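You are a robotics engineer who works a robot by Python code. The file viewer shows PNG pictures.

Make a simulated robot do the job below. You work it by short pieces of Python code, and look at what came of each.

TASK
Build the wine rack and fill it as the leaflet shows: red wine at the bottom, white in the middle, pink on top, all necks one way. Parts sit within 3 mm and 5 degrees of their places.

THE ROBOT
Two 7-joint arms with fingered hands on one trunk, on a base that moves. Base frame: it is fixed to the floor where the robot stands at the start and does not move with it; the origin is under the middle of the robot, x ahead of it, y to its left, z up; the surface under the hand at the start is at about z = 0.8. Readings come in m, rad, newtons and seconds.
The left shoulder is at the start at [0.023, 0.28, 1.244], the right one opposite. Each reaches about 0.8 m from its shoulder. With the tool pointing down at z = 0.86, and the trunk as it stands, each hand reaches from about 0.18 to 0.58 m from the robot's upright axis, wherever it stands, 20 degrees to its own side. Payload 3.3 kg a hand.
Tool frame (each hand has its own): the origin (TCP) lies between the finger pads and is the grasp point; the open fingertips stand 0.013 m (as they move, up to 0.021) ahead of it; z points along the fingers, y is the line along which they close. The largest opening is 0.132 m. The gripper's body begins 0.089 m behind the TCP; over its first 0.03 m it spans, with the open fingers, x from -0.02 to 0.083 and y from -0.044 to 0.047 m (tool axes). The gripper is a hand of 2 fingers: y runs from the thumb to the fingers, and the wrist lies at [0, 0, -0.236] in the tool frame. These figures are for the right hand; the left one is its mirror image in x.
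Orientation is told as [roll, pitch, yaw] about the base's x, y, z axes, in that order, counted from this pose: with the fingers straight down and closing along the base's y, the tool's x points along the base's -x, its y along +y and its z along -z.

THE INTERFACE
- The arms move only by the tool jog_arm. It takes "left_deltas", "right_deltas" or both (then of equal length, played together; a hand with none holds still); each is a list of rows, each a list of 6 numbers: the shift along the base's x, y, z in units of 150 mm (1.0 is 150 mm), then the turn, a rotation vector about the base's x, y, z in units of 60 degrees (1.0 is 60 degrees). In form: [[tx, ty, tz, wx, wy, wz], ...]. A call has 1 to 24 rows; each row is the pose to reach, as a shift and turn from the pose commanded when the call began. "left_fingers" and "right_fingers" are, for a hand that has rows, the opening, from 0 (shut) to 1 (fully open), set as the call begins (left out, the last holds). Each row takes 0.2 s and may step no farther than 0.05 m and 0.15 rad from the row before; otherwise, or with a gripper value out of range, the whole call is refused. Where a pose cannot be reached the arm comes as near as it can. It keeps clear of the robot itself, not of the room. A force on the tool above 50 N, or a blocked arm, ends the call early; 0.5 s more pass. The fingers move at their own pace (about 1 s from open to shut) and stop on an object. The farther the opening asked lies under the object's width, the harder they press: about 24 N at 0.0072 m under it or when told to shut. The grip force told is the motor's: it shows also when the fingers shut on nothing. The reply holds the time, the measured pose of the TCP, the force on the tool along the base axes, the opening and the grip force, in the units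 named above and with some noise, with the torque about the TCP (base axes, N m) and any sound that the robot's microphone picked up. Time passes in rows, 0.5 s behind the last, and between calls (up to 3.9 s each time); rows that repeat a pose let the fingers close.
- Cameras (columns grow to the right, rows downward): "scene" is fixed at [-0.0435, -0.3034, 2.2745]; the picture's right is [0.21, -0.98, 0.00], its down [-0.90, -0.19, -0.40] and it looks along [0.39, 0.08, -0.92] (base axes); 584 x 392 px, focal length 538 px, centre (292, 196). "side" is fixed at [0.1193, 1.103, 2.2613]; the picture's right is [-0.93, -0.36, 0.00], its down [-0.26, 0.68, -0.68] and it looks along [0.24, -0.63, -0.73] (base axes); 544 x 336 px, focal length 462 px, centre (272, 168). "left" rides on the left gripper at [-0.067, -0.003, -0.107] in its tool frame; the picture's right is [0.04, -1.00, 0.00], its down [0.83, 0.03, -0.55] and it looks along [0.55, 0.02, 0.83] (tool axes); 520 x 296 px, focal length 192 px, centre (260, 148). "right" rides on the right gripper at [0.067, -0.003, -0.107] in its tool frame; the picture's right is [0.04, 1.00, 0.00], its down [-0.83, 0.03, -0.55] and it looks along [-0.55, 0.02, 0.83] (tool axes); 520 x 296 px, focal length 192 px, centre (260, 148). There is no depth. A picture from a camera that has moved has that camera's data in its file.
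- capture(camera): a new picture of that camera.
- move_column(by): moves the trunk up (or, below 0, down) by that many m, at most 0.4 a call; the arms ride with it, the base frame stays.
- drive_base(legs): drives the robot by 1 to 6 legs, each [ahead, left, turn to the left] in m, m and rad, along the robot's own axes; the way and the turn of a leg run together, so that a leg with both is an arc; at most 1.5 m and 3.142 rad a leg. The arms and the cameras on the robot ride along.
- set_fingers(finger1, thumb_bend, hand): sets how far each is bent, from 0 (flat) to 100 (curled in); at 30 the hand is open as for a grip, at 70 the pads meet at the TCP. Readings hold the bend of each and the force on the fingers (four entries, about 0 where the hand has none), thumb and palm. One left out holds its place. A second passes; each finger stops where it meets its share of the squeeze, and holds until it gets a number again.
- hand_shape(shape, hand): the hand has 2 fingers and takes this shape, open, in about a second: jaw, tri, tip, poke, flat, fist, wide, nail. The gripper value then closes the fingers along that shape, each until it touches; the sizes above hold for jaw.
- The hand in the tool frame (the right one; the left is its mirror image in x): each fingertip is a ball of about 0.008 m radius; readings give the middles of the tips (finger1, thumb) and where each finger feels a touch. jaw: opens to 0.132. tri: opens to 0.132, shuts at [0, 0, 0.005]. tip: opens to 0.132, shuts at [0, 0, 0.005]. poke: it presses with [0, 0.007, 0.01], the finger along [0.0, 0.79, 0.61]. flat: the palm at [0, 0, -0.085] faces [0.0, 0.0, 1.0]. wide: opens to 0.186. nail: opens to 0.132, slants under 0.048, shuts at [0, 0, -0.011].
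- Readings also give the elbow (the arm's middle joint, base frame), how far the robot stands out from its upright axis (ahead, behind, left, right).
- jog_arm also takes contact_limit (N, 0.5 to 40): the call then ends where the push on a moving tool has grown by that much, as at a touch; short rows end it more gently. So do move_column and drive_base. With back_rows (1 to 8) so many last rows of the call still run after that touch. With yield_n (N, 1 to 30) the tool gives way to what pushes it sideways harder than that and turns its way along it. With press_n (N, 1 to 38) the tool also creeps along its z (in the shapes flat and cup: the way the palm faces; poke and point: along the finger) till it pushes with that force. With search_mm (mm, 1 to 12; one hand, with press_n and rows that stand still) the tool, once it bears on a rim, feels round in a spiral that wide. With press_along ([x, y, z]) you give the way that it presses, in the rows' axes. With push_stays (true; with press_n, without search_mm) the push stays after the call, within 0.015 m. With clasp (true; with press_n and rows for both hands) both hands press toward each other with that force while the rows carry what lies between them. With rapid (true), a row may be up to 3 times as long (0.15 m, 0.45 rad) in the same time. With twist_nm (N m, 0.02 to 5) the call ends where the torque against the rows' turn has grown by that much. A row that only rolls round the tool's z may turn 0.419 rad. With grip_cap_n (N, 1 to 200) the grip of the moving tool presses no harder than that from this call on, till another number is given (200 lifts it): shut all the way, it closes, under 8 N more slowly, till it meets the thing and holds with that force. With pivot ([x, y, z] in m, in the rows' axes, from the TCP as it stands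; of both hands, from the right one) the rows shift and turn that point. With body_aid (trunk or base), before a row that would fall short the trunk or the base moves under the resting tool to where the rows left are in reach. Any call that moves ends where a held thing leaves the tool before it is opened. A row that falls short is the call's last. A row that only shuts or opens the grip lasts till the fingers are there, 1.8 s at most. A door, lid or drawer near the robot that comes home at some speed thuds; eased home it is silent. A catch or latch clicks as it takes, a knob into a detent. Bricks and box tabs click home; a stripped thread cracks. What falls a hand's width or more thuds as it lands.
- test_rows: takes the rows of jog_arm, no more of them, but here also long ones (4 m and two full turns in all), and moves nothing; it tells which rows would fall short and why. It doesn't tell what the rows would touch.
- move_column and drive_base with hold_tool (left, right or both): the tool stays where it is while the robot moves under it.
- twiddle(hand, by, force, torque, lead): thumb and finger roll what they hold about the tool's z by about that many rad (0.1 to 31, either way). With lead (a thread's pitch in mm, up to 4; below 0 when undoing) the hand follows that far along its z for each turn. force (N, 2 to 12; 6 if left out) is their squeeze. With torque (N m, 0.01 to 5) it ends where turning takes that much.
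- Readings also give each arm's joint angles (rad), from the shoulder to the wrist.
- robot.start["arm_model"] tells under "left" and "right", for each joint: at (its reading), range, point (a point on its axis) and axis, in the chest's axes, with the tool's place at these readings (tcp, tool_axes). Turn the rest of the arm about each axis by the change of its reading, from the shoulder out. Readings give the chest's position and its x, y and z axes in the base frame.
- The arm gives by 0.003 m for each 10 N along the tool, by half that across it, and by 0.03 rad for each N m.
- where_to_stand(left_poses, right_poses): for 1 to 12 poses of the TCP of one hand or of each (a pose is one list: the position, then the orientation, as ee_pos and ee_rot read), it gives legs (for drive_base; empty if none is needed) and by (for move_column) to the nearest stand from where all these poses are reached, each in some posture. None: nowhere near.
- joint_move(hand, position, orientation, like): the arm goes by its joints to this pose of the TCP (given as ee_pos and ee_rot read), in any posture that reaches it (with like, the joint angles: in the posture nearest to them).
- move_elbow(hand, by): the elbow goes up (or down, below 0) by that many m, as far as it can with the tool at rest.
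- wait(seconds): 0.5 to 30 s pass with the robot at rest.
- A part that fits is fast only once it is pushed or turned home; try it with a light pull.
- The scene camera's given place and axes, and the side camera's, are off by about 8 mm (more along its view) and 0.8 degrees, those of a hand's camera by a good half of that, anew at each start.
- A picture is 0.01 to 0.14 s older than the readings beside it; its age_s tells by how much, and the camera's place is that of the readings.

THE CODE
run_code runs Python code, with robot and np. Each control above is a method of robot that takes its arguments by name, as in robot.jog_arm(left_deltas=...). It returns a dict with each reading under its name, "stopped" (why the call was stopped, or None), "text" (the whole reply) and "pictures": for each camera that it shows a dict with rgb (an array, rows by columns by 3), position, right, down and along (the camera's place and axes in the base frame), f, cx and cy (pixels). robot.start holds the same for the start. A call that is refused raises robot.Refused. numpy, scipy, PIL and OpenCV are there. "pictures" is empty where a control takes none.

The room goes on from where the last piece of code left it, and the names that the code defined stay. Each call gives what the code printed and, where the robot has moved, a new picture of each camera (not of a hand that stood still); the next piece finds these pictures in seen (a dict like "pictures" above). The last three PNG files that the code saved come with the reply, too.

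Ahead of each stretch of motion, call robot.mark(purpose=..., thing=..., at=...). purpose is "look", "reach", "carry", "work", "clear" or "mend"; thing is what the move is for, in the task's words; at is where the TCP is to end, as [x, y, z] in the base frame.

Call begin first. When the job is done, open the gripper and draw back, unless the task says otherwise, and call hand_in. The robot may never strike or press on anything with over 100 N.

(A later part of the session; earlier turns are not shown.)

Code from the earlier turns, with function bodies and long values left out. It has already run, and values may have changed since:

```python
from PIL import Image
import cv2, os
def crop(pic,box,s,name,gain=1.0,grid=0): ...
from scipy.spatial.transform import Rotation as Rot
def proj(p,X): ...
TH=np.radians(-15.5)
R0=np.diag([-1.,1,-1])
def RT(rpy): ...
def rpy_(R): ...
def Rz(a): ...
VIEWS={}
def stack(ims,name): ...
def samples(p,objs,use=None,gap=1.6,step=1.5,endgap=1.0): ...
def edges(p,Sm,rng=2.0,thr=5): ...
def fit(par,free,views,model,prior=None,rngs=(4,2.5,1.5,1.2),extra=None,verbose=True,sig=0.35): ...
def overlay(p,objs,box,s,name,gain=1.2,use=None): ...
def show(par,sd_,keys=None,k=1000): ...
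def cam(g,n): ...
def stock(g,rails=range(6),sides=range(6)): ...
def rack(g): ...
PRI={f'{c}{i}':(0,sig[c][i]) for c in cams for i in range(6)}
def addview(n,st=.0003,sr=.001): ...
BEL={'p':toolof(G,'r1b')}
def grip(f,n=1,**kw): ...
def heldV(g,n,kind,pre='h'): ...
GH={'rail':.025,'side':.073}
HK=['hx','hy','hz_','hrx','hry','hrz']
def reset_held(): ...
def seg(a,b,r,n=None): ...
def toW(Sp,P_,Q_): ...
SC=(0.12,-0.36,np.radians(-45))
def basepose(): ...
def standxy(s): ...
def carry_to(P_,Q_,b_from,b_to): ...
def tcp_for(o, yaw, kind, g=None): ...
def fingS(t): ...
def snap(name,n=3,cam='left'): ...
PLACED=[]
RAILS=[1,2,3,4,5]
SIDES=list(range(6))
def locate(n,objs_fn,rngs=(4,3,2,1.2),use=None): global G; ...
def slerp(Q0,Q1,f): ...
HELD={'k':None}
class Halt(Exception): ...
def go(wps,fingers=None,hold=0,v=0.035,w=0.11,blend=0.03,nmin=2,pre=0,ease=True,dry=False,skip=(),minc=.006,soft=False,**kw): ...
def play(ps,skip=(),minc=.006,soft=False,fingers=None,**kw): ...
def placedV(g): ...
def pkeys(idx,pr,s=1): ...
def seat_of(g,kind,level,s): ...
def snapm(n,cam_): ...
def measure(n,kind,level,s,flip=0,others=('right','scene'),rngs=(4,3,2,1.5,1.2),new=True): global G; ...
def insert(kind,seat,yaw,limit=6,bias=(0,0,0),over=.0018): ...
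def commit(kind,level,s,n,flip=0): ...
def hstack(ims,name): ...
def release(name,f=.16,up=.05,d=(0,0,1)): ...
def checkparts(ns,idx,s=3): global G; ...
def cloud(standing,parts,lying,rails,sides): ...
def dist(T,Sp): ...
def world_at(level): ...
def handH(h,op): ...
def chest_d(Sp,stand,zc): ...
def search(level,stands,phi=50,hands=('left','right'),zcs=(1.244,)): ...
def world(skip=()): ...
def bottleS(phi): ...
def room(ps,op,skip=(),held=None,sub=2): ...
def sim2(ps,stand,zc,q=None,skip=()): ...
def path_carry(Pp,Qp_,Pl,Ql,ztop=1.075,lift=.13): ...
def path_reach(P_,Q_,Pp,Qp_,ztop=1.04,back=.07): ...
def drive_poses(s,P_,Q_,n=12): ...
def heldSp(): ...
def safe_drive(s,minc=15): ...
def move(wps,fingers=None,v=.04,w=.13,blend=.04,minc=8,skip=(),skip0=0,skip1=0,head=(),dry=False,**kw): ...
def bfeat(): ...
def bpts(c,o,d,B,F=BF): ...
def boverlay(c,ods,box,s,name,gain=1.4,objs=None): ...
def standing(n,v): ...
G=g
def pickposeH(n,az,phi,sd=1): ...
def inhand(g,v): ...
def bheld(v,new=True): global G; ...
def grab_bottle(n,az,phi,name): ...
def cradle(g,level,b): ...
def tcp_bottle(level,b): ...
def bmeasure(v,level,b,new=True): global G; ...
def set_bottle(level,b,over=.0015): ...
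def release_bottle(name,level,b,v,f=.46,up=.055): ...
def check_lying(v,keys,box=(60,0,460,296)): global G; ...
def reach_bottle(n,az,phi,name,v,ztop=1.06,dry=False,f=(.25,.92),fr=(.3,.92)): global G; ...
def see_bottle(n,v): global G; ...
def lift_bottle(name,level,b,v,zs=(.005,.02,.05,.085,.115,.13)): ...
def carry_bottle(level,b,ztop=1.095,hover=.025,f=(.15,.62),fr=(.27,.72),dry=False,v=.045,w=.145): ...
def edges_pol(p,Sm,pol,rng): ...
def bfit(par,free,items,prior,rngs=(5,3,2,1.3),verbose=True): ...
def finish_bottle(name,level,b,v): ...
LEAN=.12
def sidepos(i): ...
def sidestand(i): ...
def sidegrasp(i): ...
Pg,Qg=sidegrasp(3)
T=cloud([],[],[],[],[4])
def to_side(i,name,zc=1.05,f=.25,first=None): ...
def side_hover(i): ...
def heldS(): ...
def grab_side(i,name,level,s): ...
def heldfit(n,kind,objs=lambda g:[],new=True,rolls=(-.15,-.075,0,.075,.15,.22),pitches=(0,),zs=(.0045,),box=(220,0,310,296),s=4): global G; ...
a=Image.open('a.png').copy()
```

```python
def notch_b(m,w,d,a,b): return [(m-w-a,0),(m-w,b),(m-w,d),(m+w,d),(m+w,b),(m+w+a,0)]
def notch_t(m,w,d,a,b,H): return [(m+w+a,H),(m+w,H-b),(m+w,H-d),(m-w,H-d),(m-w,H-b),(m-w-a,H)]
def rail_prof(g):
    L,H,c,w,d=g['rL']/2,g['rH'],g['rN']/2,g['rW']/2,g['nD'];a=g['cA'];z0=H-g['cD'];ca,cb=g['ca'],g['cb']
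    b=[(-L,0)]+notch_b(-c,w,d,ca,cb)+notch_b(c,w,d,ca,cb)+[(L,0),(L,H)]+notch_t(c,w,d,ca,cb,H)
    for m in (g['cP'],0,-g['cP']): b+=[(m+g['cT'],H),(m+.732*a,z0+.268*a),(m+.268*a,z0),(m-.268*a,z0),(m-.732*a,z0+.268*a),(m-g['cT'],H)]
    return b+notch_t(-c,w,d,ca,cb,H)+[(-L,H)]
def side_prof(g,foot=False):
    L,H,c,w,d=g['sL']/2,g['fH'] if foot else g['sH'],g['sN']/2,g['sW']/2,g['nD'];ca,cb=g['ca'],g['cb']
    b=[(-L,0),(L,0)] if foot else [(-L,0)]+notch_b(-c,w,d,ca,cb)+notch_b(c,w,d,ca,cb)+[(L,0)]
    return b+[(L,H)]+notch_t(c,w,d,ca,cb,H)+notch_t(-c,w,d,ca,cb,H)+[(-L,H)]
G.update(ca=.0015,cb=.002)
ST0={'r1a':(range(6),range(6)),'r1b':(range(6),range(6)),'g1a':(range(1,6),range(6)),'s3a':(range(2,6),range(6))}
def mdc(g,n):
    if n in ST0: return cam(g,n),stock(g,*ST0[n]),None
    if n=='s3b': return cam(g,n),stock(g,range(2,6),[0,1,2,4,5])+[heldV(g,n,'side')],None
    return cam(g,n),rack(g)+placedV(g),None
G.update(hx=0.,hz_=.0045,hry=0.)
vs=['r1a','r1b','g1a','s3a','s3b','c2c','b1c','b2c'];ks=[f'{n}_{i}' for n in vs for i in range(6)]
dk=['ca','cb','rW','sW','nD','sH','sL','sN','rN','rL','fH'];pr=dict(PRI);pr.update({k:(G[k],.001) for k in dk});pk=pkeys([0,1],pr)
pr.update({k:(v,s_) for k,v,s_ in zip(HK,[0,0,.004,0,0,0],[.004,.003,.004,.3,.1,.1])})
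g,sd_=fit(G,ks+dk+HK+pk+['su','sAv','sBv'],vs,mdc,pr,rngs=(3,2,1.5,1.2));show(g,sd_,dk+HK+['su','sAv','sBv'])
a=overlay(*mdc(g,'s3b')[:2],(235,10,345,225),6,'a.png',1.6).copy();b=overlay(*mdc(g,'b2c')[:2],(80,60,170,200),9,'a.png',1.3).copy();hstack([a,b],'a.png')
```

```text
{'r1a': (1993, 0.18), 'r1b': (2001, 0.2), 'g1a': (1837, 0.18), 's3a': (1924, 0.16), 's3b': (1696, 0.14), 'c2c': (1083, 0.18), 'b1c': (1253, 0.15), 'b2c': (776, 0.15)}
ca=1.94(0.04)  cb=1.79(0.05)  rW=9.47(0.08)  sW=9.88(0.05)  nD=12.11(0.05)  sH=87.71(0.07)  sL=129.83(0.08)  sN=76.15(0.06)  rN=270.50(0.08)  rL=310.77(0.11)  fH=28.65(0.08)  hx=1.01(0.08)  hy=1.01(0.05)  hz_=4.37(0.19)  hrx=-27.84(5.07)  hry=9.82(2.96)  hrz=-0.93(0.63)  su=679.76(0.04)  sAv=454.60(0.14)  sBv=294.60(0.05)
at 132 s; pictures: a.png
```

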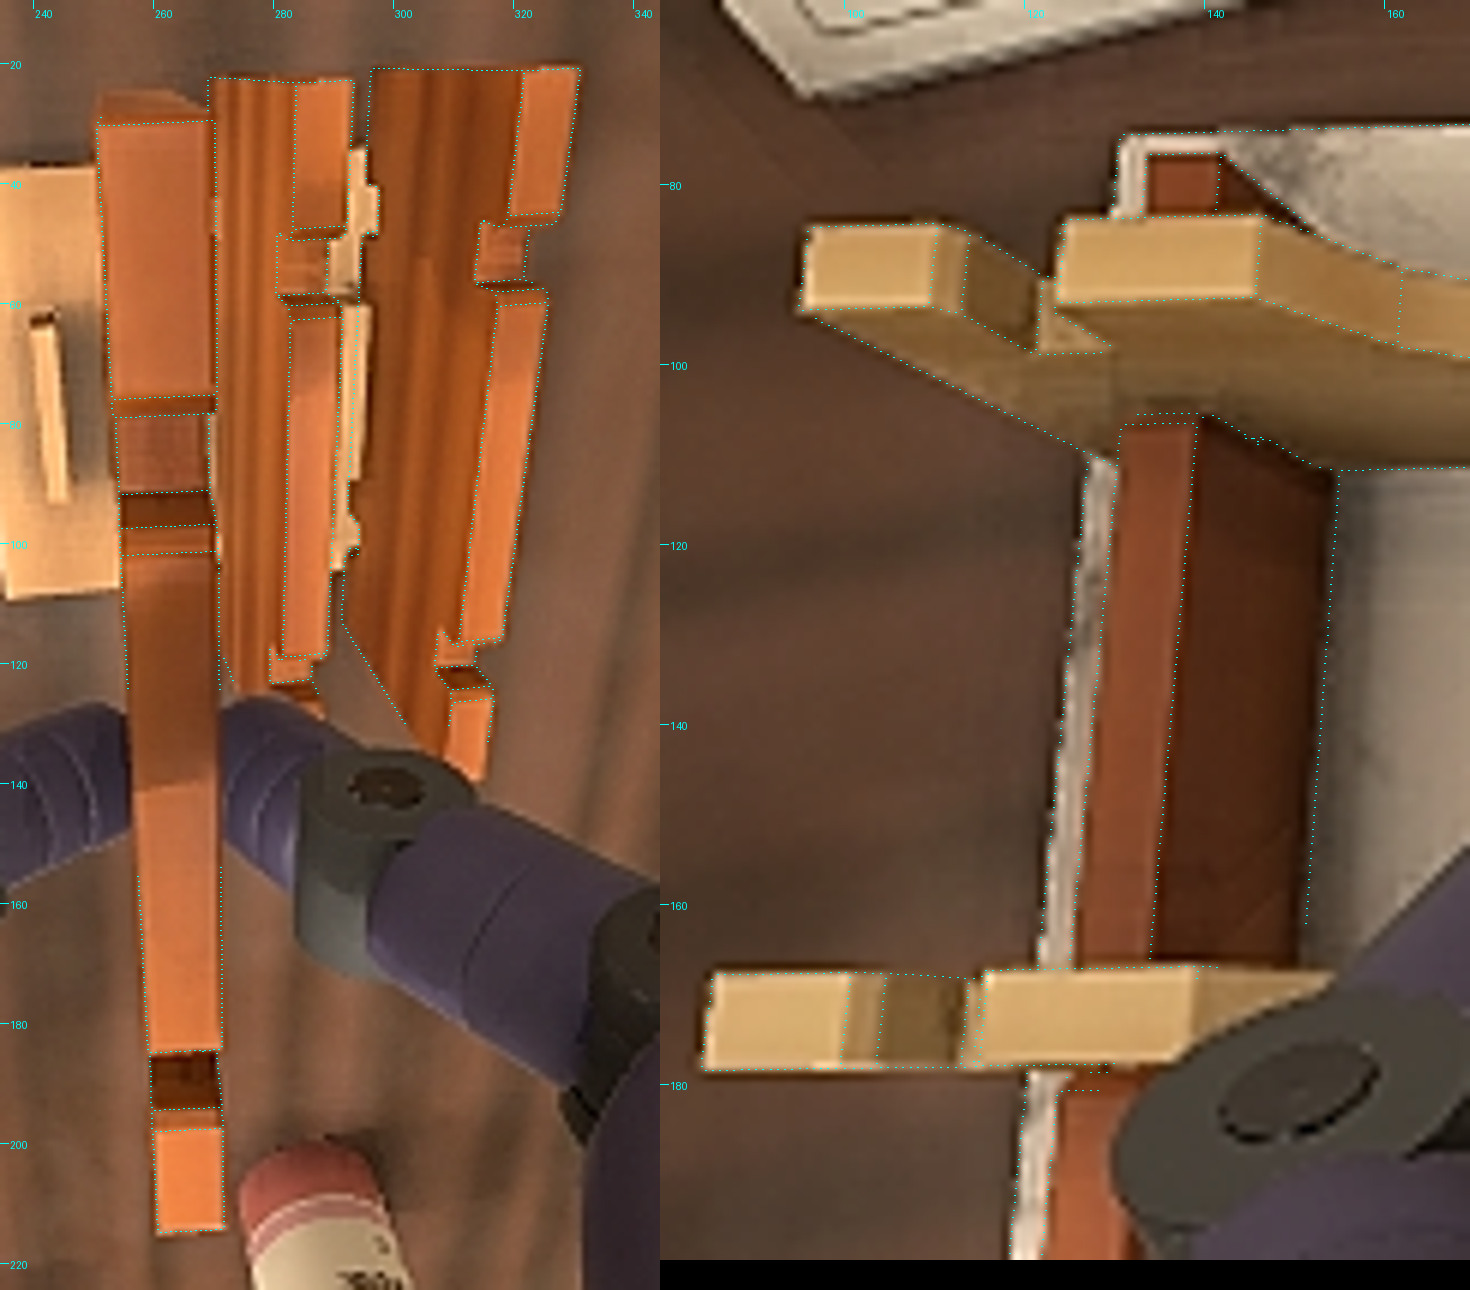

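```python
G=g;G.update(ca=.002,cb=.0019,rW=.0097,sW=.0098,nD=.0121,sH=.0879,sL=.13,sN=.076,rN=.2702,rL=.3104,fH=.0284)
c,ob,_=mdc(G,'s3b');V=ob[-1];n_=len(V)//2;print(proj(c,V[[0,n_,13,n_+13]]))
def carry_side(level,s,zc=1.115,stand=SC):
    seat,yaw=seat_of(G,'side',level,s);P1,Q1=tcp_for(seat,yaw,'side')
    Ph,Qh=carry_to(np.r_[P1[:2],zc],Q1,standxy(stand),basepose());P_,Q_=BEL['p']
    r=move([(P_+(Ph-P_)*[.4,.4,.55],slerp(Q_,Qh,.3)),(Ph,Qh)],v=.04,w=.14)
    r=safe_drive(stand)
def approach(kind,level,s,n,gap=.006,via=.05,box=(130,0,400,296)):
    seat,yaw=seat_of(G,kind,level,s);P1,Q1=tcp_for(seat+[0,0,.024+gap],yaw,kind)
    r=move([(P1+[0,0,via],Q1),(P1,Q1)],v=.03,blend=.03,skip1=2)
    out=measure(n,kind,level,s);overlay(*measure.md(G,n)[:2],box,4,'a.png',1.4);return out
carry_side(0,1)
seat,yaw,e=approach('side',0,1,'t1a')
```

```text
[[266.7653 154.1045]
 [259.307  154.4399]
 [263.5839  26.7199]
 [252.841   27.228 ]]
rows 15 room [ 32  40  55  70  83  92  98 104 110 116 121 127 134 141 146]
t 135.4  pos [0.6678 0.0263 1.1164] rot [ -1.7  -0.6 -28.7] F [0.5, 0.1, -1.2] T [0.04, 0.03, 0.01] w 0.0048 ff 22.3 22.3 q [ 2.57  0.82 -2.38  1.77 -1.42  0.6  -2.12]
drive room 54 144
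t 138.2  pos [ 0.5617 -0.3545  1.1154] rot [ -1.6  -0.5 -28.6] F [0.2, -0.4, 0.1] T [0.02, 0.02, -0.03] w 0.0048 ff 22.3 22.3 q [ 2.57  0.82 -2.38  1.77 -1.42  0.6  -2.11]
base off [0.0002 0.0037 0.0004]
rows 7 room [105  98  73  50  32  16   7]
t 140.1  pos [ 0.5602 -0.357   0.9567] rot [ -1.6  -0.5 -28.6] F [0.1, -0.1, -1.0] T [0.0, 0.0, 0.01] w 0.0048 ff 22.3 22.4 q [ 2.12  0.95 -2.3   1.88 -1.18  0.21 -2.  ]
{'t1a': (460, 0.18), 'Rt1a': (228, 0.2), 'St1a': (291, 0.11)}
hx=0.28(0.06)  hy=1.03(0.04)  hz_=3.23(0.12)  hrx=-20.85(3.45)  hry=-5.03(2.03)  hrz=-0.95(0.66)  t1a_0=-0.02(0.39)  t1a_1=-0.36(0.51)  t1a_2=0.09(0.42)  t1a_3=1.04(1.78)  t1a_4=-0.83(1.44)  t1a_5=-2.09(1.15)
ends off (a,b,z mm): [ 1.17  0.24 31.28] [ 1.17  0.54 30.42] roll,pitch,yaw mrad [ -5.9 -11.4  -3.9]
  sd [0.26 0.32 0.51 0.26 0.33 0.46]
at 140 s; pictures: scene, right, left, side, a.png
```

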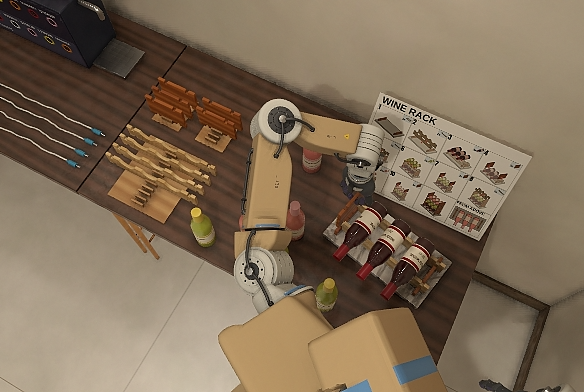

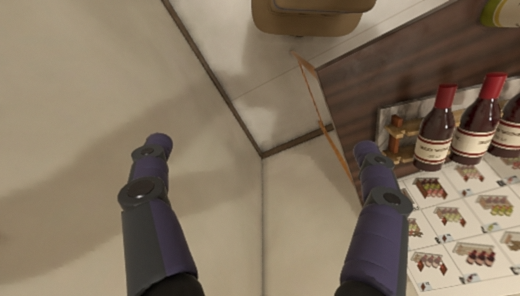

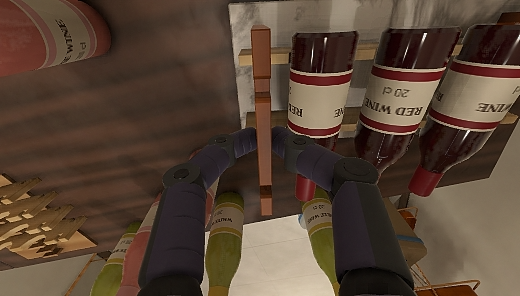

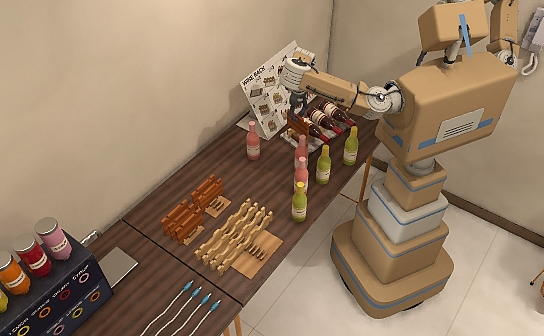

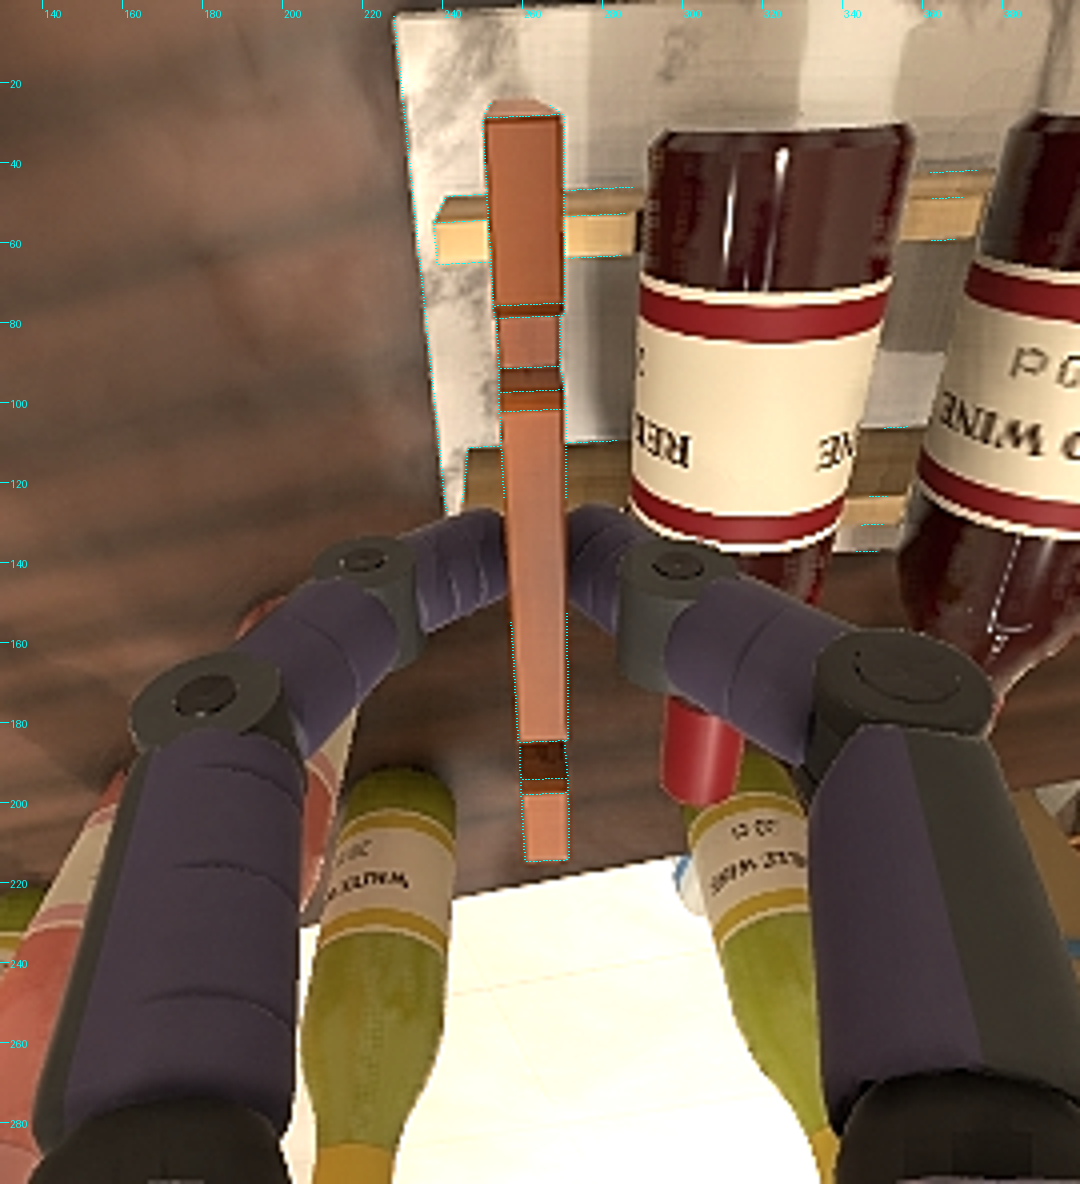

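```python
s0=open('fitlib.py').read();i0=s0.index('def samples');i1=s0.index('def edges')
s1=s0[i0:i1].replace("iz=np.maximum(*[Z[((u[:,1]+nr[1]*o)*SS).astype(int),((u[:,0]+nr[0]*o)*SS).astype(int)] for o in (-.6,.6)])","iz=np.maximum(*[Z[((u[:,1]+nr[1]*o)*SS).astype(int),((u[:,0]+nr[0]*o)*SS).astype(int)]*((s_!=A_)&(s_!=B_)) for o,s_ in ((-.6,a),(.6,b))])")
assert s1!=s0[i0:i1];exec(s1)
seat,yaw,e=measure('t1a','side',0,1,new=False)
a=overlay(*measure.md(G,'t1a')[:2],(225,0,305,130),8,'a.png',1.4).copy()
b=overlay(*measure.md(G,'St1a')[:2],(315,180,385,250),12,'a.png',1.4).copy();hstack([a,b],'a.png')
if abs(e[:,:2]).max()<3:
    r=insert('side',seat,yaw)
    seat,yaw,e=measure('t1b','side',0,1)
```

```text
{'t1a': (467, 0.18), 'Rt1a': (228, 0.2), 'St1a': (294, 0.12)}
hx=0.36(0.03)  hy=1.03(0.04)  hz_=3.40(0.09)  hrx=-21.93(3.22)  hry=-1.36(1.05)  hrz=-1.09(0.66)  t1a_0=0.01(0.38)  t1a_1=-0.38(0.50)  t1a_2=0.14(0.40)  t1a_3=0.96(1.77)  t1a_4=-0.89(1.41)  t1a_5=-2.26(1.14)
ends off (a,b,z mm): [ 0.8   0.3  31.05] [ 0.8   0.61 30.47] roll,pitch,yaw mrad [-4.6 -7.6 -4.2]
  sd [0.19 0.31 0.49 0.19 0.31 0.46]
t 142.8  pos [ 0.5598 -0.3586  0.9255] rot [ -1.3  -0.2 -28.1] F [-1.3, 0.9, 4.8] T [0.01, 0.01, -0.01] w 0.0053 ff 23.8 23.5 q [ 2.01  0.94 -2.27  1.84 -1.15  0.15 -2.  ]
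z left -1.0 mm
{'t1b': (467, 0.16), 'Rt1b': (220, 0.19), 'St1b': (287, 0.09)}
hx=0.40(0.04)  hy=0.98(0.04)  hz_=2.95(0.09)  hrx=-24.97(3.51)  hry=-2.19(1.14)  hrz=-0.82(0.68)  t1b_0=-0.38(0.38)  t1b_1=-0.17(0.49)  t1b_2=-1.03(0.54)  t1b_3=0.16(1.89)  t1b_4=-1.04(1.69)  t1b_5=1.11(1.23)
ends off (a,b,z mm): [0.72 0.   1.09] [ 0.72 -0.07  0.89] roll,pitch,yaw mrad [ 3.7 -2.6  0.9]
  sd [0.25 0.32 0.59 0.25 0.35 0.57]
at 143 s; pictures: scene, left, side, a.png
```

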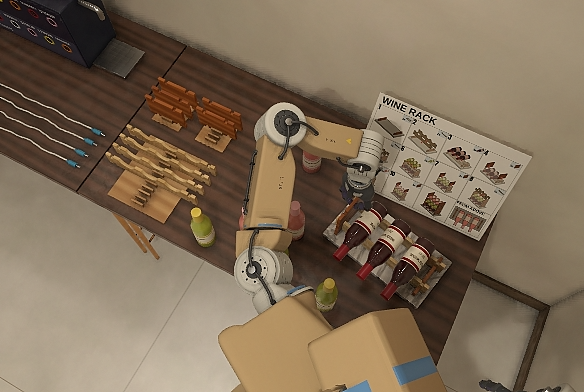

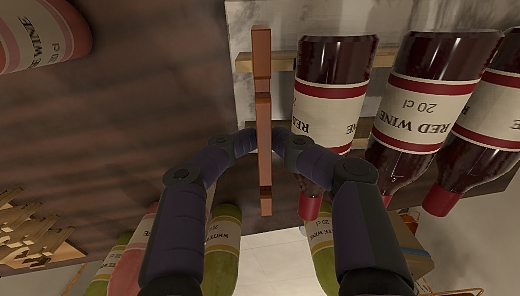

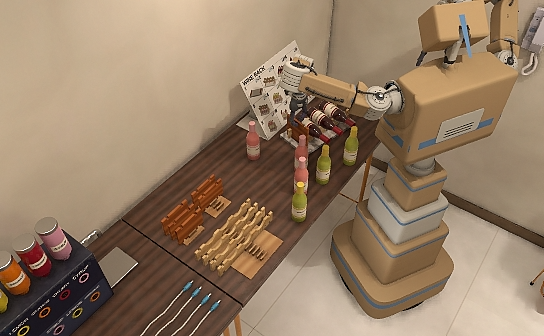

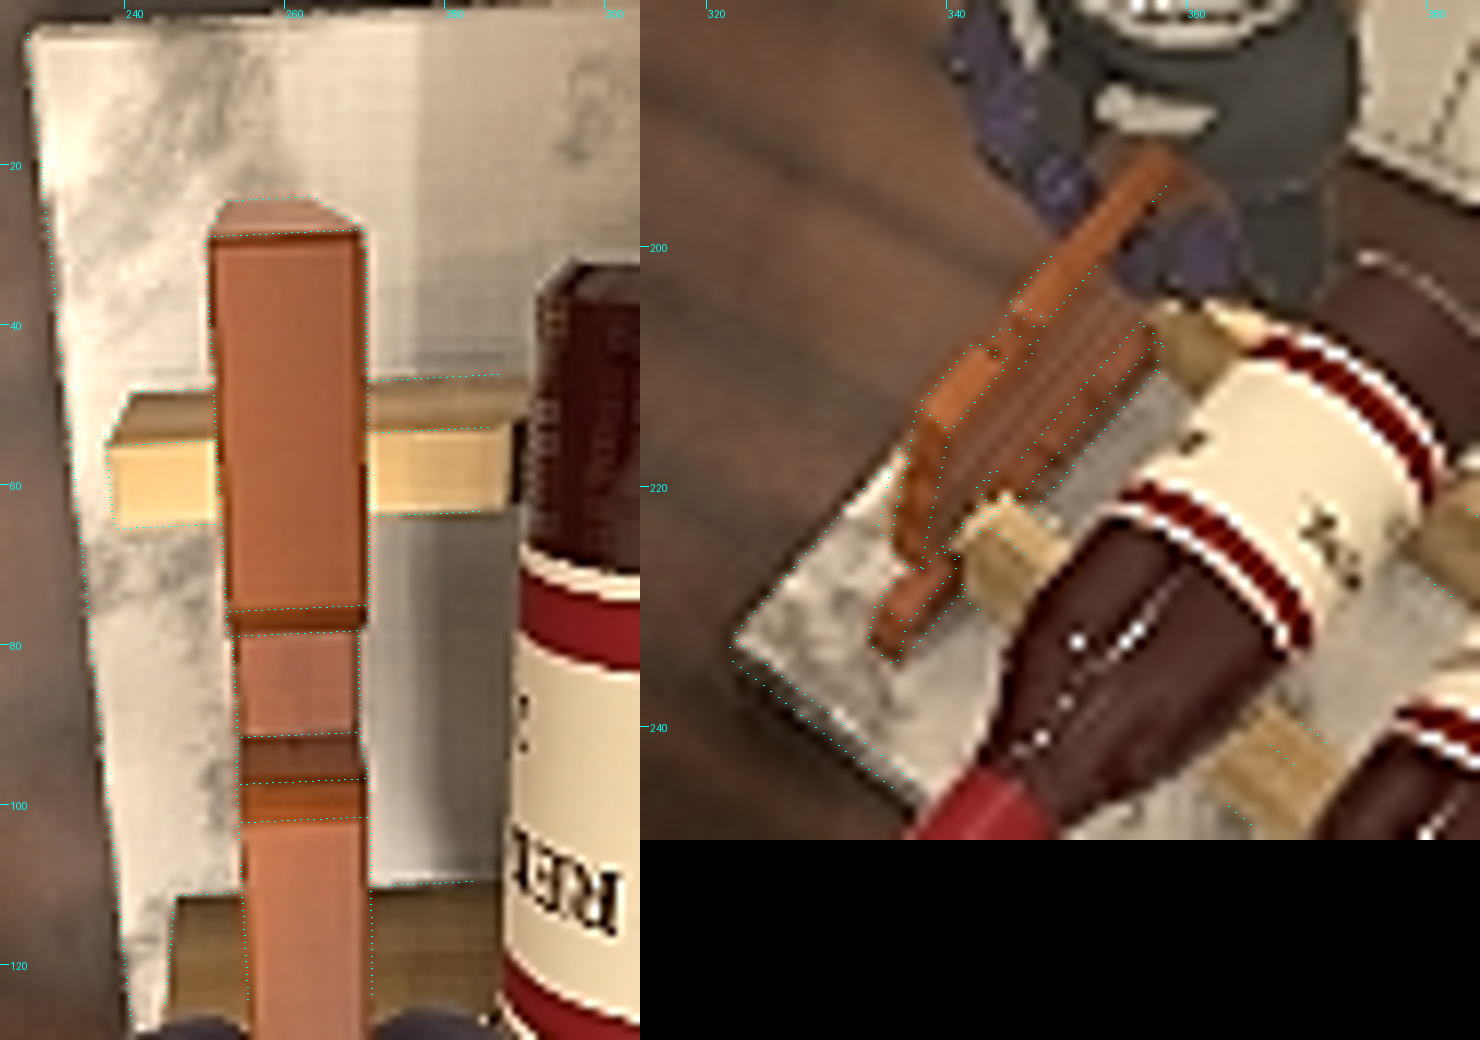

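```python
def finish_part(kind,level,s,name,nlast,n):
    commit(kind,level,s,nlast);r=release(name,f=.14,up=.045)
    snapm(n,'left');snapm('S'+n,'scene');snapm('R'+n,'right');k=len(PLACED)
    checkparts([n,'S'+n,'R'+n],list(range(max(0,k-3),k)),s=2)
    overlay(*checkparts.md(G,n)[:2],(100,0,440,296),3.3,'b.png',1.3)
finish_part('side',0,1,'first side board','t1b','t1c')
to_side(0,'second side board',f=.5)
```

```text
t 145.5  pos [ 0.5593 -0.3588  0.9704] rot [ -1.4  -0.2 -28.1] F [-0.3, -0.8, -0.4] T [0.0, -0.01, 0.0] w 0.0204 ff 0.0 0.0 q [ 2.12  0.96 -2.23  1.87 -1.26  0.23 -2.  ]
{'t1c': (465, 0.17), 'St1c': (290, 0.1), 'Rt1c': (220, 0.19)}
('rail', 0, 1) off mm [-0.01 -0.16  0.08] turn mrad [-3.4  1.7  0.8]
('rail', 0, -1) off mm [-0.23 -0.26  0.5 ] turn mrad [ 2.2 -3.2  1. ]
('side', 0, 1) off mm [ 0.51 -0.44  1.27] turn mrad [-3.1 -0.8  5.6]
rows 14 room [ 29  43  64  86 102 109 113 114 113 112 104  96  91  89]
t 148.6  pos [ 0.6278 -0.2724  1.0496] rot [-6.8 -0.2 74.6] F [0.8, -0.2, 0.2] T [-0.05, 0.01, 0.0] w 0.0158 ff 0.0 0.1 q [ 2.52  1.13 -2.41  1.77 -1.48  0.25 -0.55]
drive room 57 143
t 152.4  pos [0.7757 0.2585 1.0501] rot [-6.8 -0.4 74.3] F [-0.6, -0.8, 0.8] T [-0.01, 0.02, -0.01] w 0.0158 ff 0.0 0.0 q [ 2.52  1.13 -2.4   1.78 -1.48  0.25 -0.55]
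base off [ 0.0036 -0.0017 -0.0006]
rows 6 room [129 101  72  45  24  15]
t 154.0  pos [0.7761 0.2575 0.9183] rot [-6.7 -0.2 74.3] F [-0.2, 0.1, 0.4] T [0.02, 0.0, -0.04] w 0.0158 ff 0.0 0.0 q [ 2.05  1.22 -2.28  1.78 -1.21 -0.01 -0.54]
{'s0a': (2356, 0.17)}
s0a_0=0.02(0.05)  s0a_1=1.01(0.05)  s0a_2=0.32(0.03)  s0a_3=0.83(0.25)  s0a_4=1.93(0.22)  s0a_5=-0.33(0.15)
off [-0.0016  0.0008  0.0324] [-6.7118 -0.0093 74.3925]
at 154 s; pictures: scene, right, left, side, b.png, a.png
```

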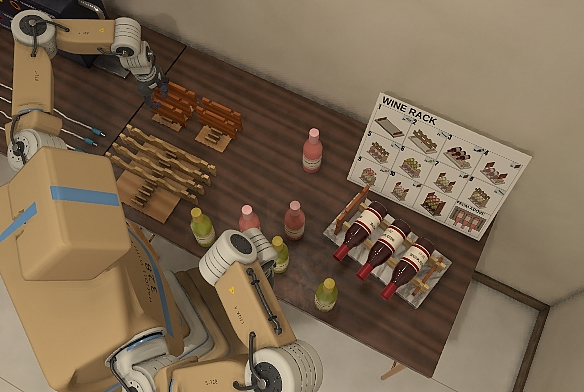

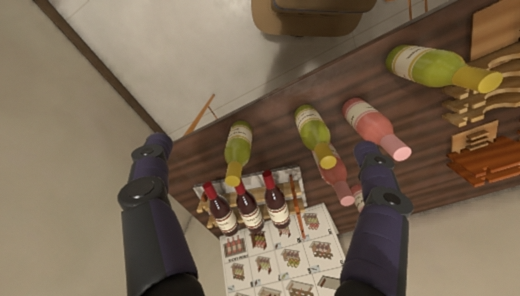

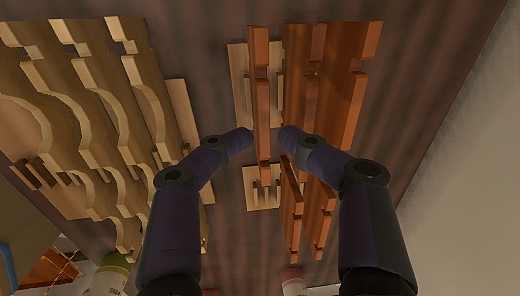

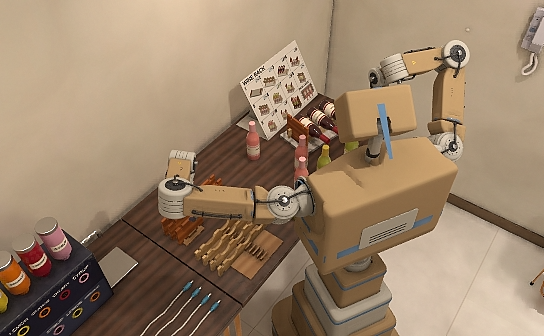

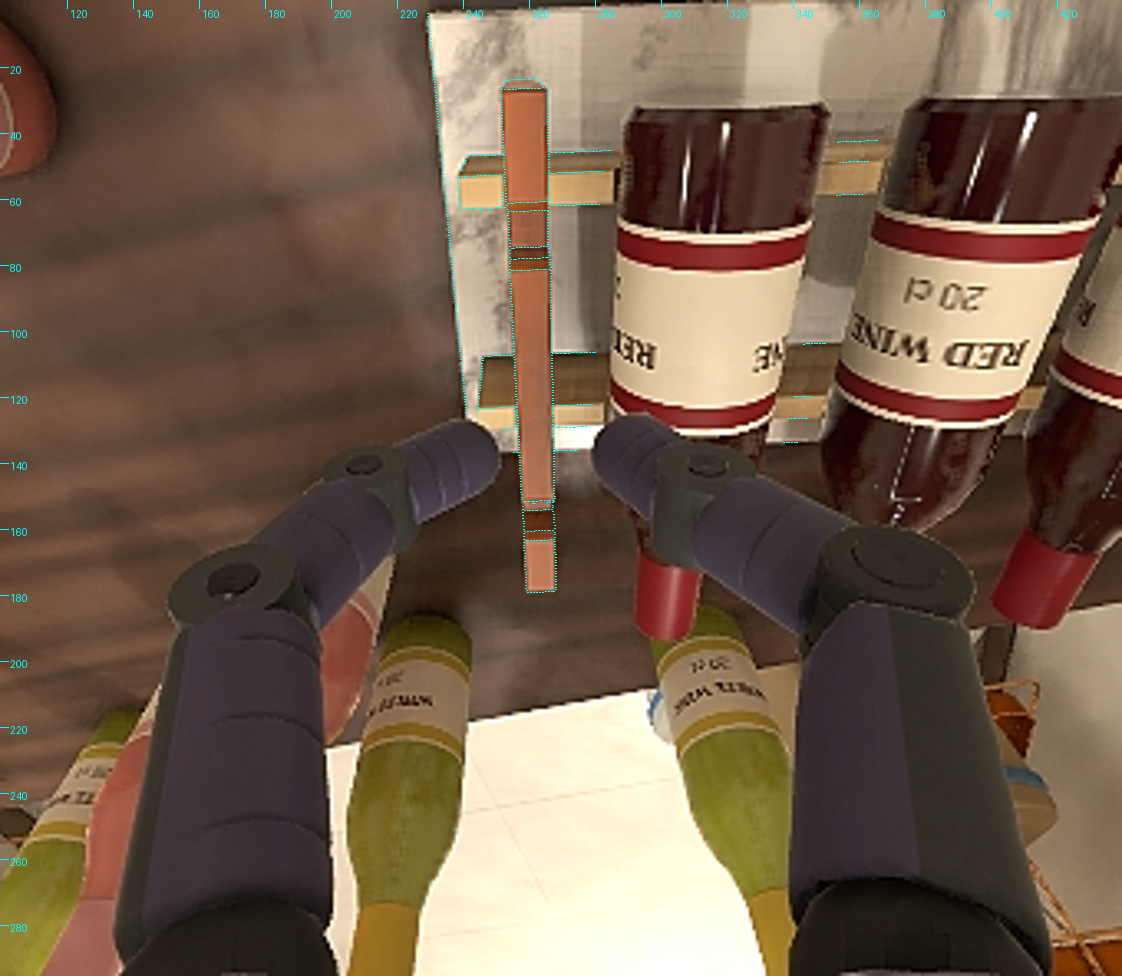

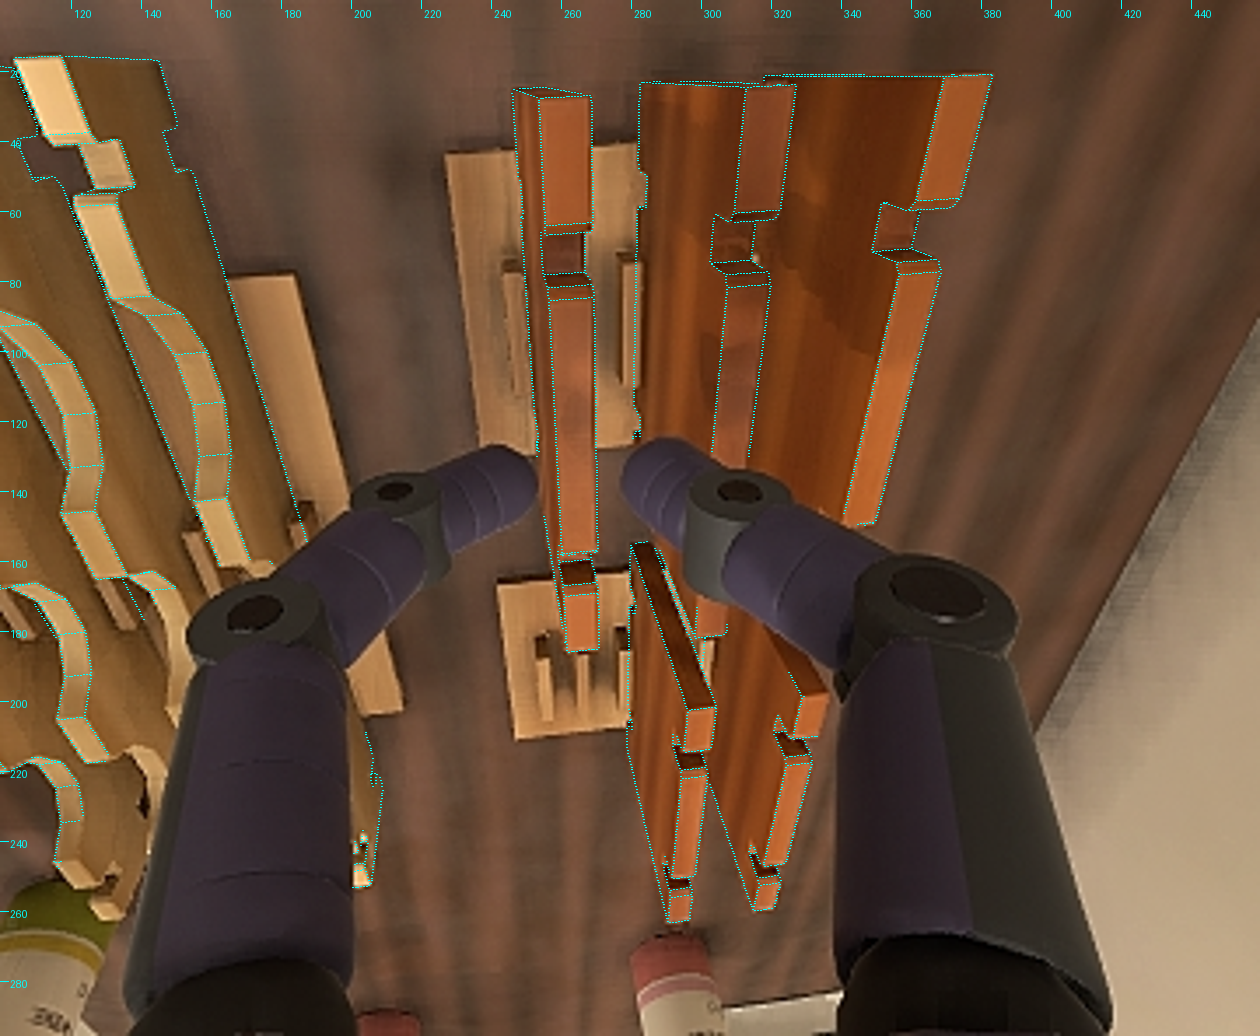

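```python
def grab_side(i,name,level,s):
    Pg,Qg=sidegrasp(i)
    r=go([(Pg+[0,0,.022],Qg),(Pg,Qg)],v=0.009,blend=0.004,contact_limit=5)
    r=grip(0.0);print(r.get('left_touch'));SIDES.remove(i);HELD['k']='side';reset_held();G.update(hz_=.004,hrx=-.025)
    seat,yaw=seat_of(G,'side',level,s);robot.mark(purpose='carry',thing=name,at=tcp_for(seat,yaw,'side')[0].tolist())
    P_,Q_=BEL['p'];r=play([(P_+[0,0,z],Q_) for z in(.004,.014,.035,.065,.092,.105)],minc=-1)
    heldfit(f's{i}b','side',rolls=(-.12,-.06,-.02,.03),pitches=(-.02,.02))
    if r['left_finger forces'][0]<12: raise Halt('weak grip')
grab_side(0,'second side board',0,-1)
carry_side(0,-1)
seat,yaw,e=approach('side',0,-1,'t2a')
```

```text
t 156.0  pos [0.7762 0.2577 0.8864] rot [-6.9  0.1 74.7] F [-0.4, -0.1, 0.6] T [0.0, 0.0, 0.0] w 0.0158 ff 0.0 0.0 q [ 1.8   1.23 -2.09  1.73 -1.18 -0.08 -0.58]
t 156.9  pos [0.7763 0.2579 0.8862] rot [-6.9 -0.1 74.7] F [0.0, -0.2, -0.4] T [-0.02, 0.02, 0.0] w 0.0059 ff 14.4 14.3 q [ 1.8   1.24 -2.09  1.73 -1.18 -0.08 -0.58]
[[-0.0004, 0.0059, 0.005], [-0.0004, -0.0039, 0.0043]]
t 158.5  pos [0.7761 0.2585 0.9907] rot [-6.9  0.1 74.7] F [-0.3, -0.5, -1.7] T [0.0, 0.01, 0.02] w 0.0064 ff 21.6 21.8 q [ 2.19  1.23 -2.15  1.79 -1.46  0.08 -0.54]
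46.8 [  0.8   1.4   5.1 -11.2  16.1  -1.2]
46.4 [  0.8   1.4   5.2 -12.4  16.6  -1.2]
45.9 [  0.8   1.4   5.1 -11.9  16.2  -1.2]
rows 15 room [ 31  41  57  72  87  96 103 110 116 123 127 113 100  91  88]
t 162.5  pos [ 0.5828 -0.0636  1.116 ] rot [ -0.9  -1.  -28.3] F [0.7, 0.4, -1.2] T [0.0, 0.0, 0.03] w 0.0064 ff 21.1 21.1 q [ 2.31  0.04 -2.21  1.31 -1.17  0.83 -1.63]
drive room 40 145
t 166.1  pos [ 0.4279 -0.5983  1.1154] rot [ -0.8  -1.1 -28.5] F [-0.2, 0.3, -0.8] T [-0.03, 0.04, 0.05] w 0.0059 ff 21.6 21.6 q [ 2.31  0.04 -2.22  1.31 -1.17  0.83 -1.64]
base off [-0.0083  0.0032  0.0004]
rows 7 room [124  98  73  50  32  16   7]
t 168.5  pos [ 0.4304 -0.5965  0.9587] rot [ -0.5  -0.7 -27.9] F [0.2, -0.1, -0.4] T [-0.03, -0.01, 0.01] w 0.0059 ff 21.6 21.5 q [ 1.98  0.09 -2.22  1.42 -1.    0.45 -1.5 ]
{'t2a': (641, 0.19), 'Rt2a': (247, 0.22), 'St2a': (143, 0.1)}
hx=0.88(0.05)  hy=1.04(0.05)  hz_=5.35(0.12)  hrx=-23.17(3.79)  hry=21.24(1.56)  hrz=2.98(0.77)  t2a_0=0.17(0.38)  t2a_1=1.22(0.47)  t2a_2=-0.38(0.33)  t2a_3=-2.52(1.65)  t2a_4=0.86(1.39)  t2a_5=0.66(1.08)
ends off (a,b,z mm): [-0.56  0.1  30.93] [-0.56  0.32 31.73] roll,pitch,yaw mrad [10.8 10.5 -2.9]
  sd [0.2  0.33 0.39 0.2  0.34 0.37]
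at 169 s; pictures: scene, right, left, side, a.png
```

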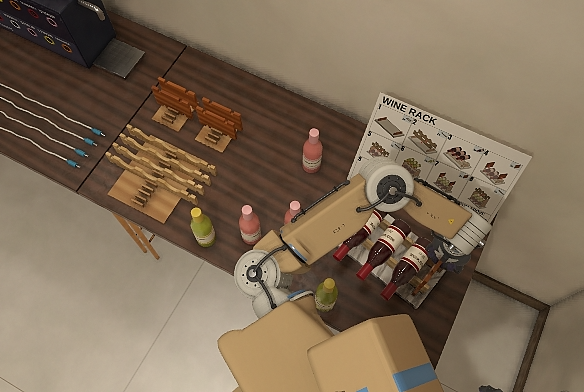

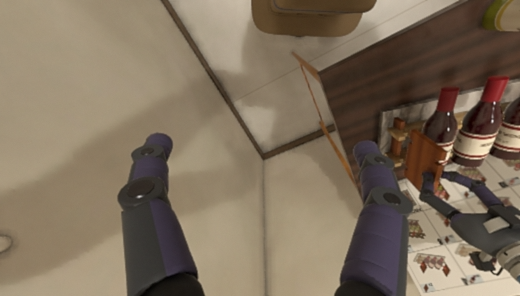

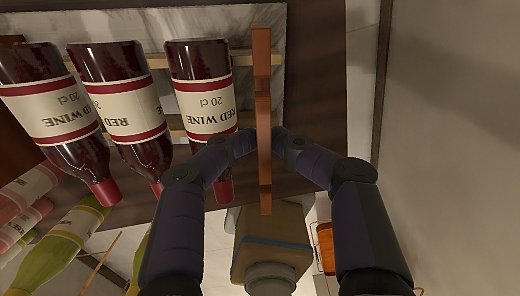

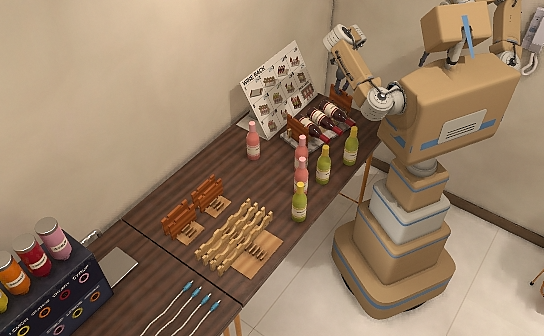

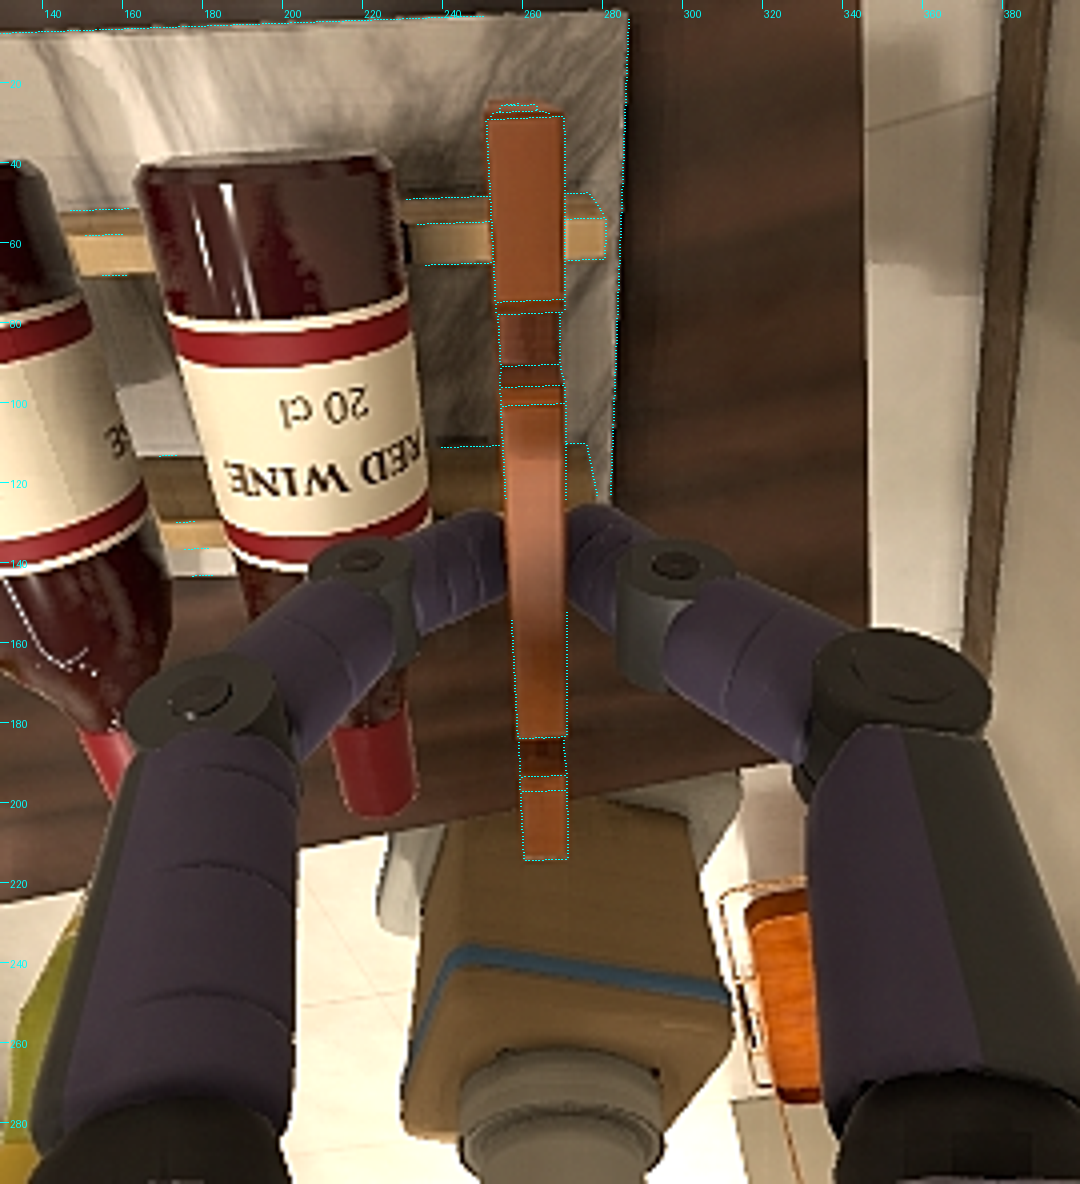

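```python
G.update(hx=.0004,hy=.001,hz_=.0034,hrx=-.025,hry=-.001,hrz=0)
seat,yaw,e=measure('t2a','side',0,-1,new=False,rngs=(1.6,1.4,1.2,1.2))
a=overlay(*measure.md(G,'t2a')[:2],(225,0,305,130),8,'a.png',1.6).copy()
b=overlay(*measure.md(G,'Rt2a')[:2],(375,100,465,200),10,'a.png',1.4).copy();hstack([a,b],'a.png')
```

```text
{'t2a': (642, 0.19), 'Rt2a': (246, 0.23), 'St2a': (142, 0.1)}
hx=0.88(0.04)  hy=1.03(0.05)  hz_=5.33(0.12)  hrx=-21.23(3.90)  hry=21.12(1.36)  hrz=2.93(0.77)  t2a_0=0.12(0.38)  t2a_1=1.23(0.47)  t2a_2=-0.41(0.33)  t2a_3=-2.49(1.65)  t2a_4=1.00(1.39)  t2a_5=0.71(1.08)
ends off (a,b,z mm): [-0.51 -0.06 31.04] [-0.5   0.16 31.83] roll,pitch,yaw mrad [ 8.7 10.4 -2.9]
  sd [0.19 0.34 0.39 0.19 0.35 0.37]
at 169 s; pictures: a.png
```

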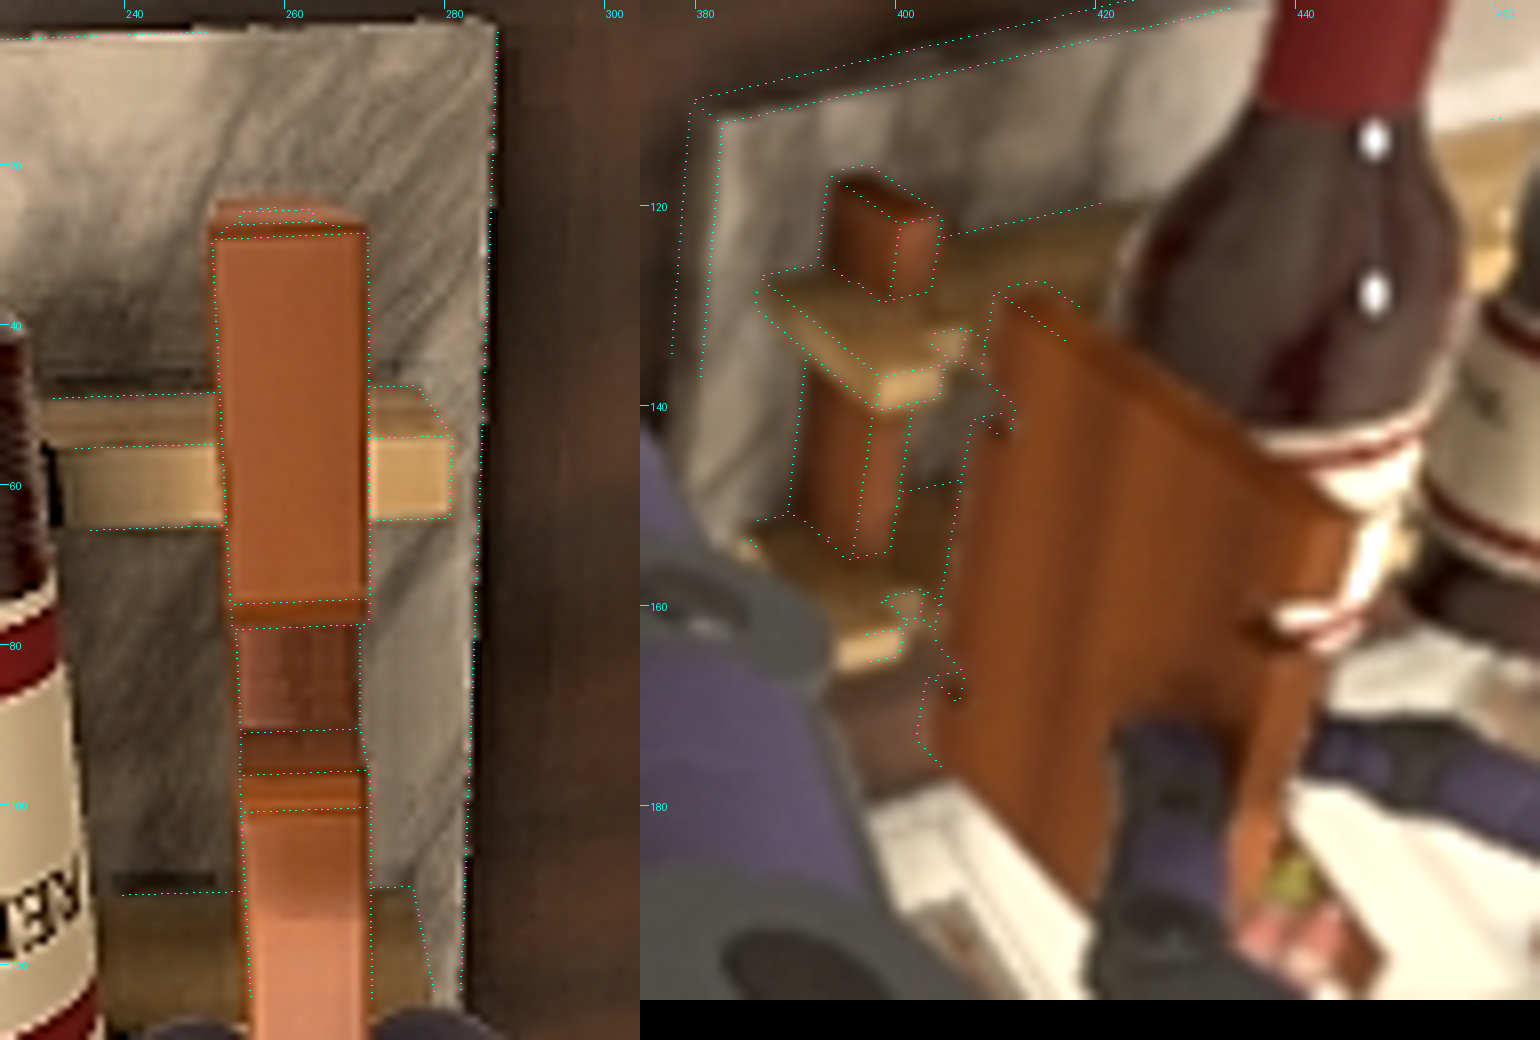

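```python
ims=[]
for n in ['s3b','t1a','s0b','t2a']:
    crop(VIEWS[n],(244,16,276,36),11,'a.png',1.7,5);a=Image.open('a.png').copy();crop(VIEWS[n],(244,68,276,108),11,'a.png',1.7,5);b=Image.open('a.png').copy();crop(VIEWS[n],(250,180,282,220),11,'a.png',1.7,5);c=Image.open('a.png').copy()
    stack([a,b,c],'a.png');ims.append(Image.open('a.png').copy())
hstack(ims,'a.png')
```

```text
at 169 s; pictures: a.png
```

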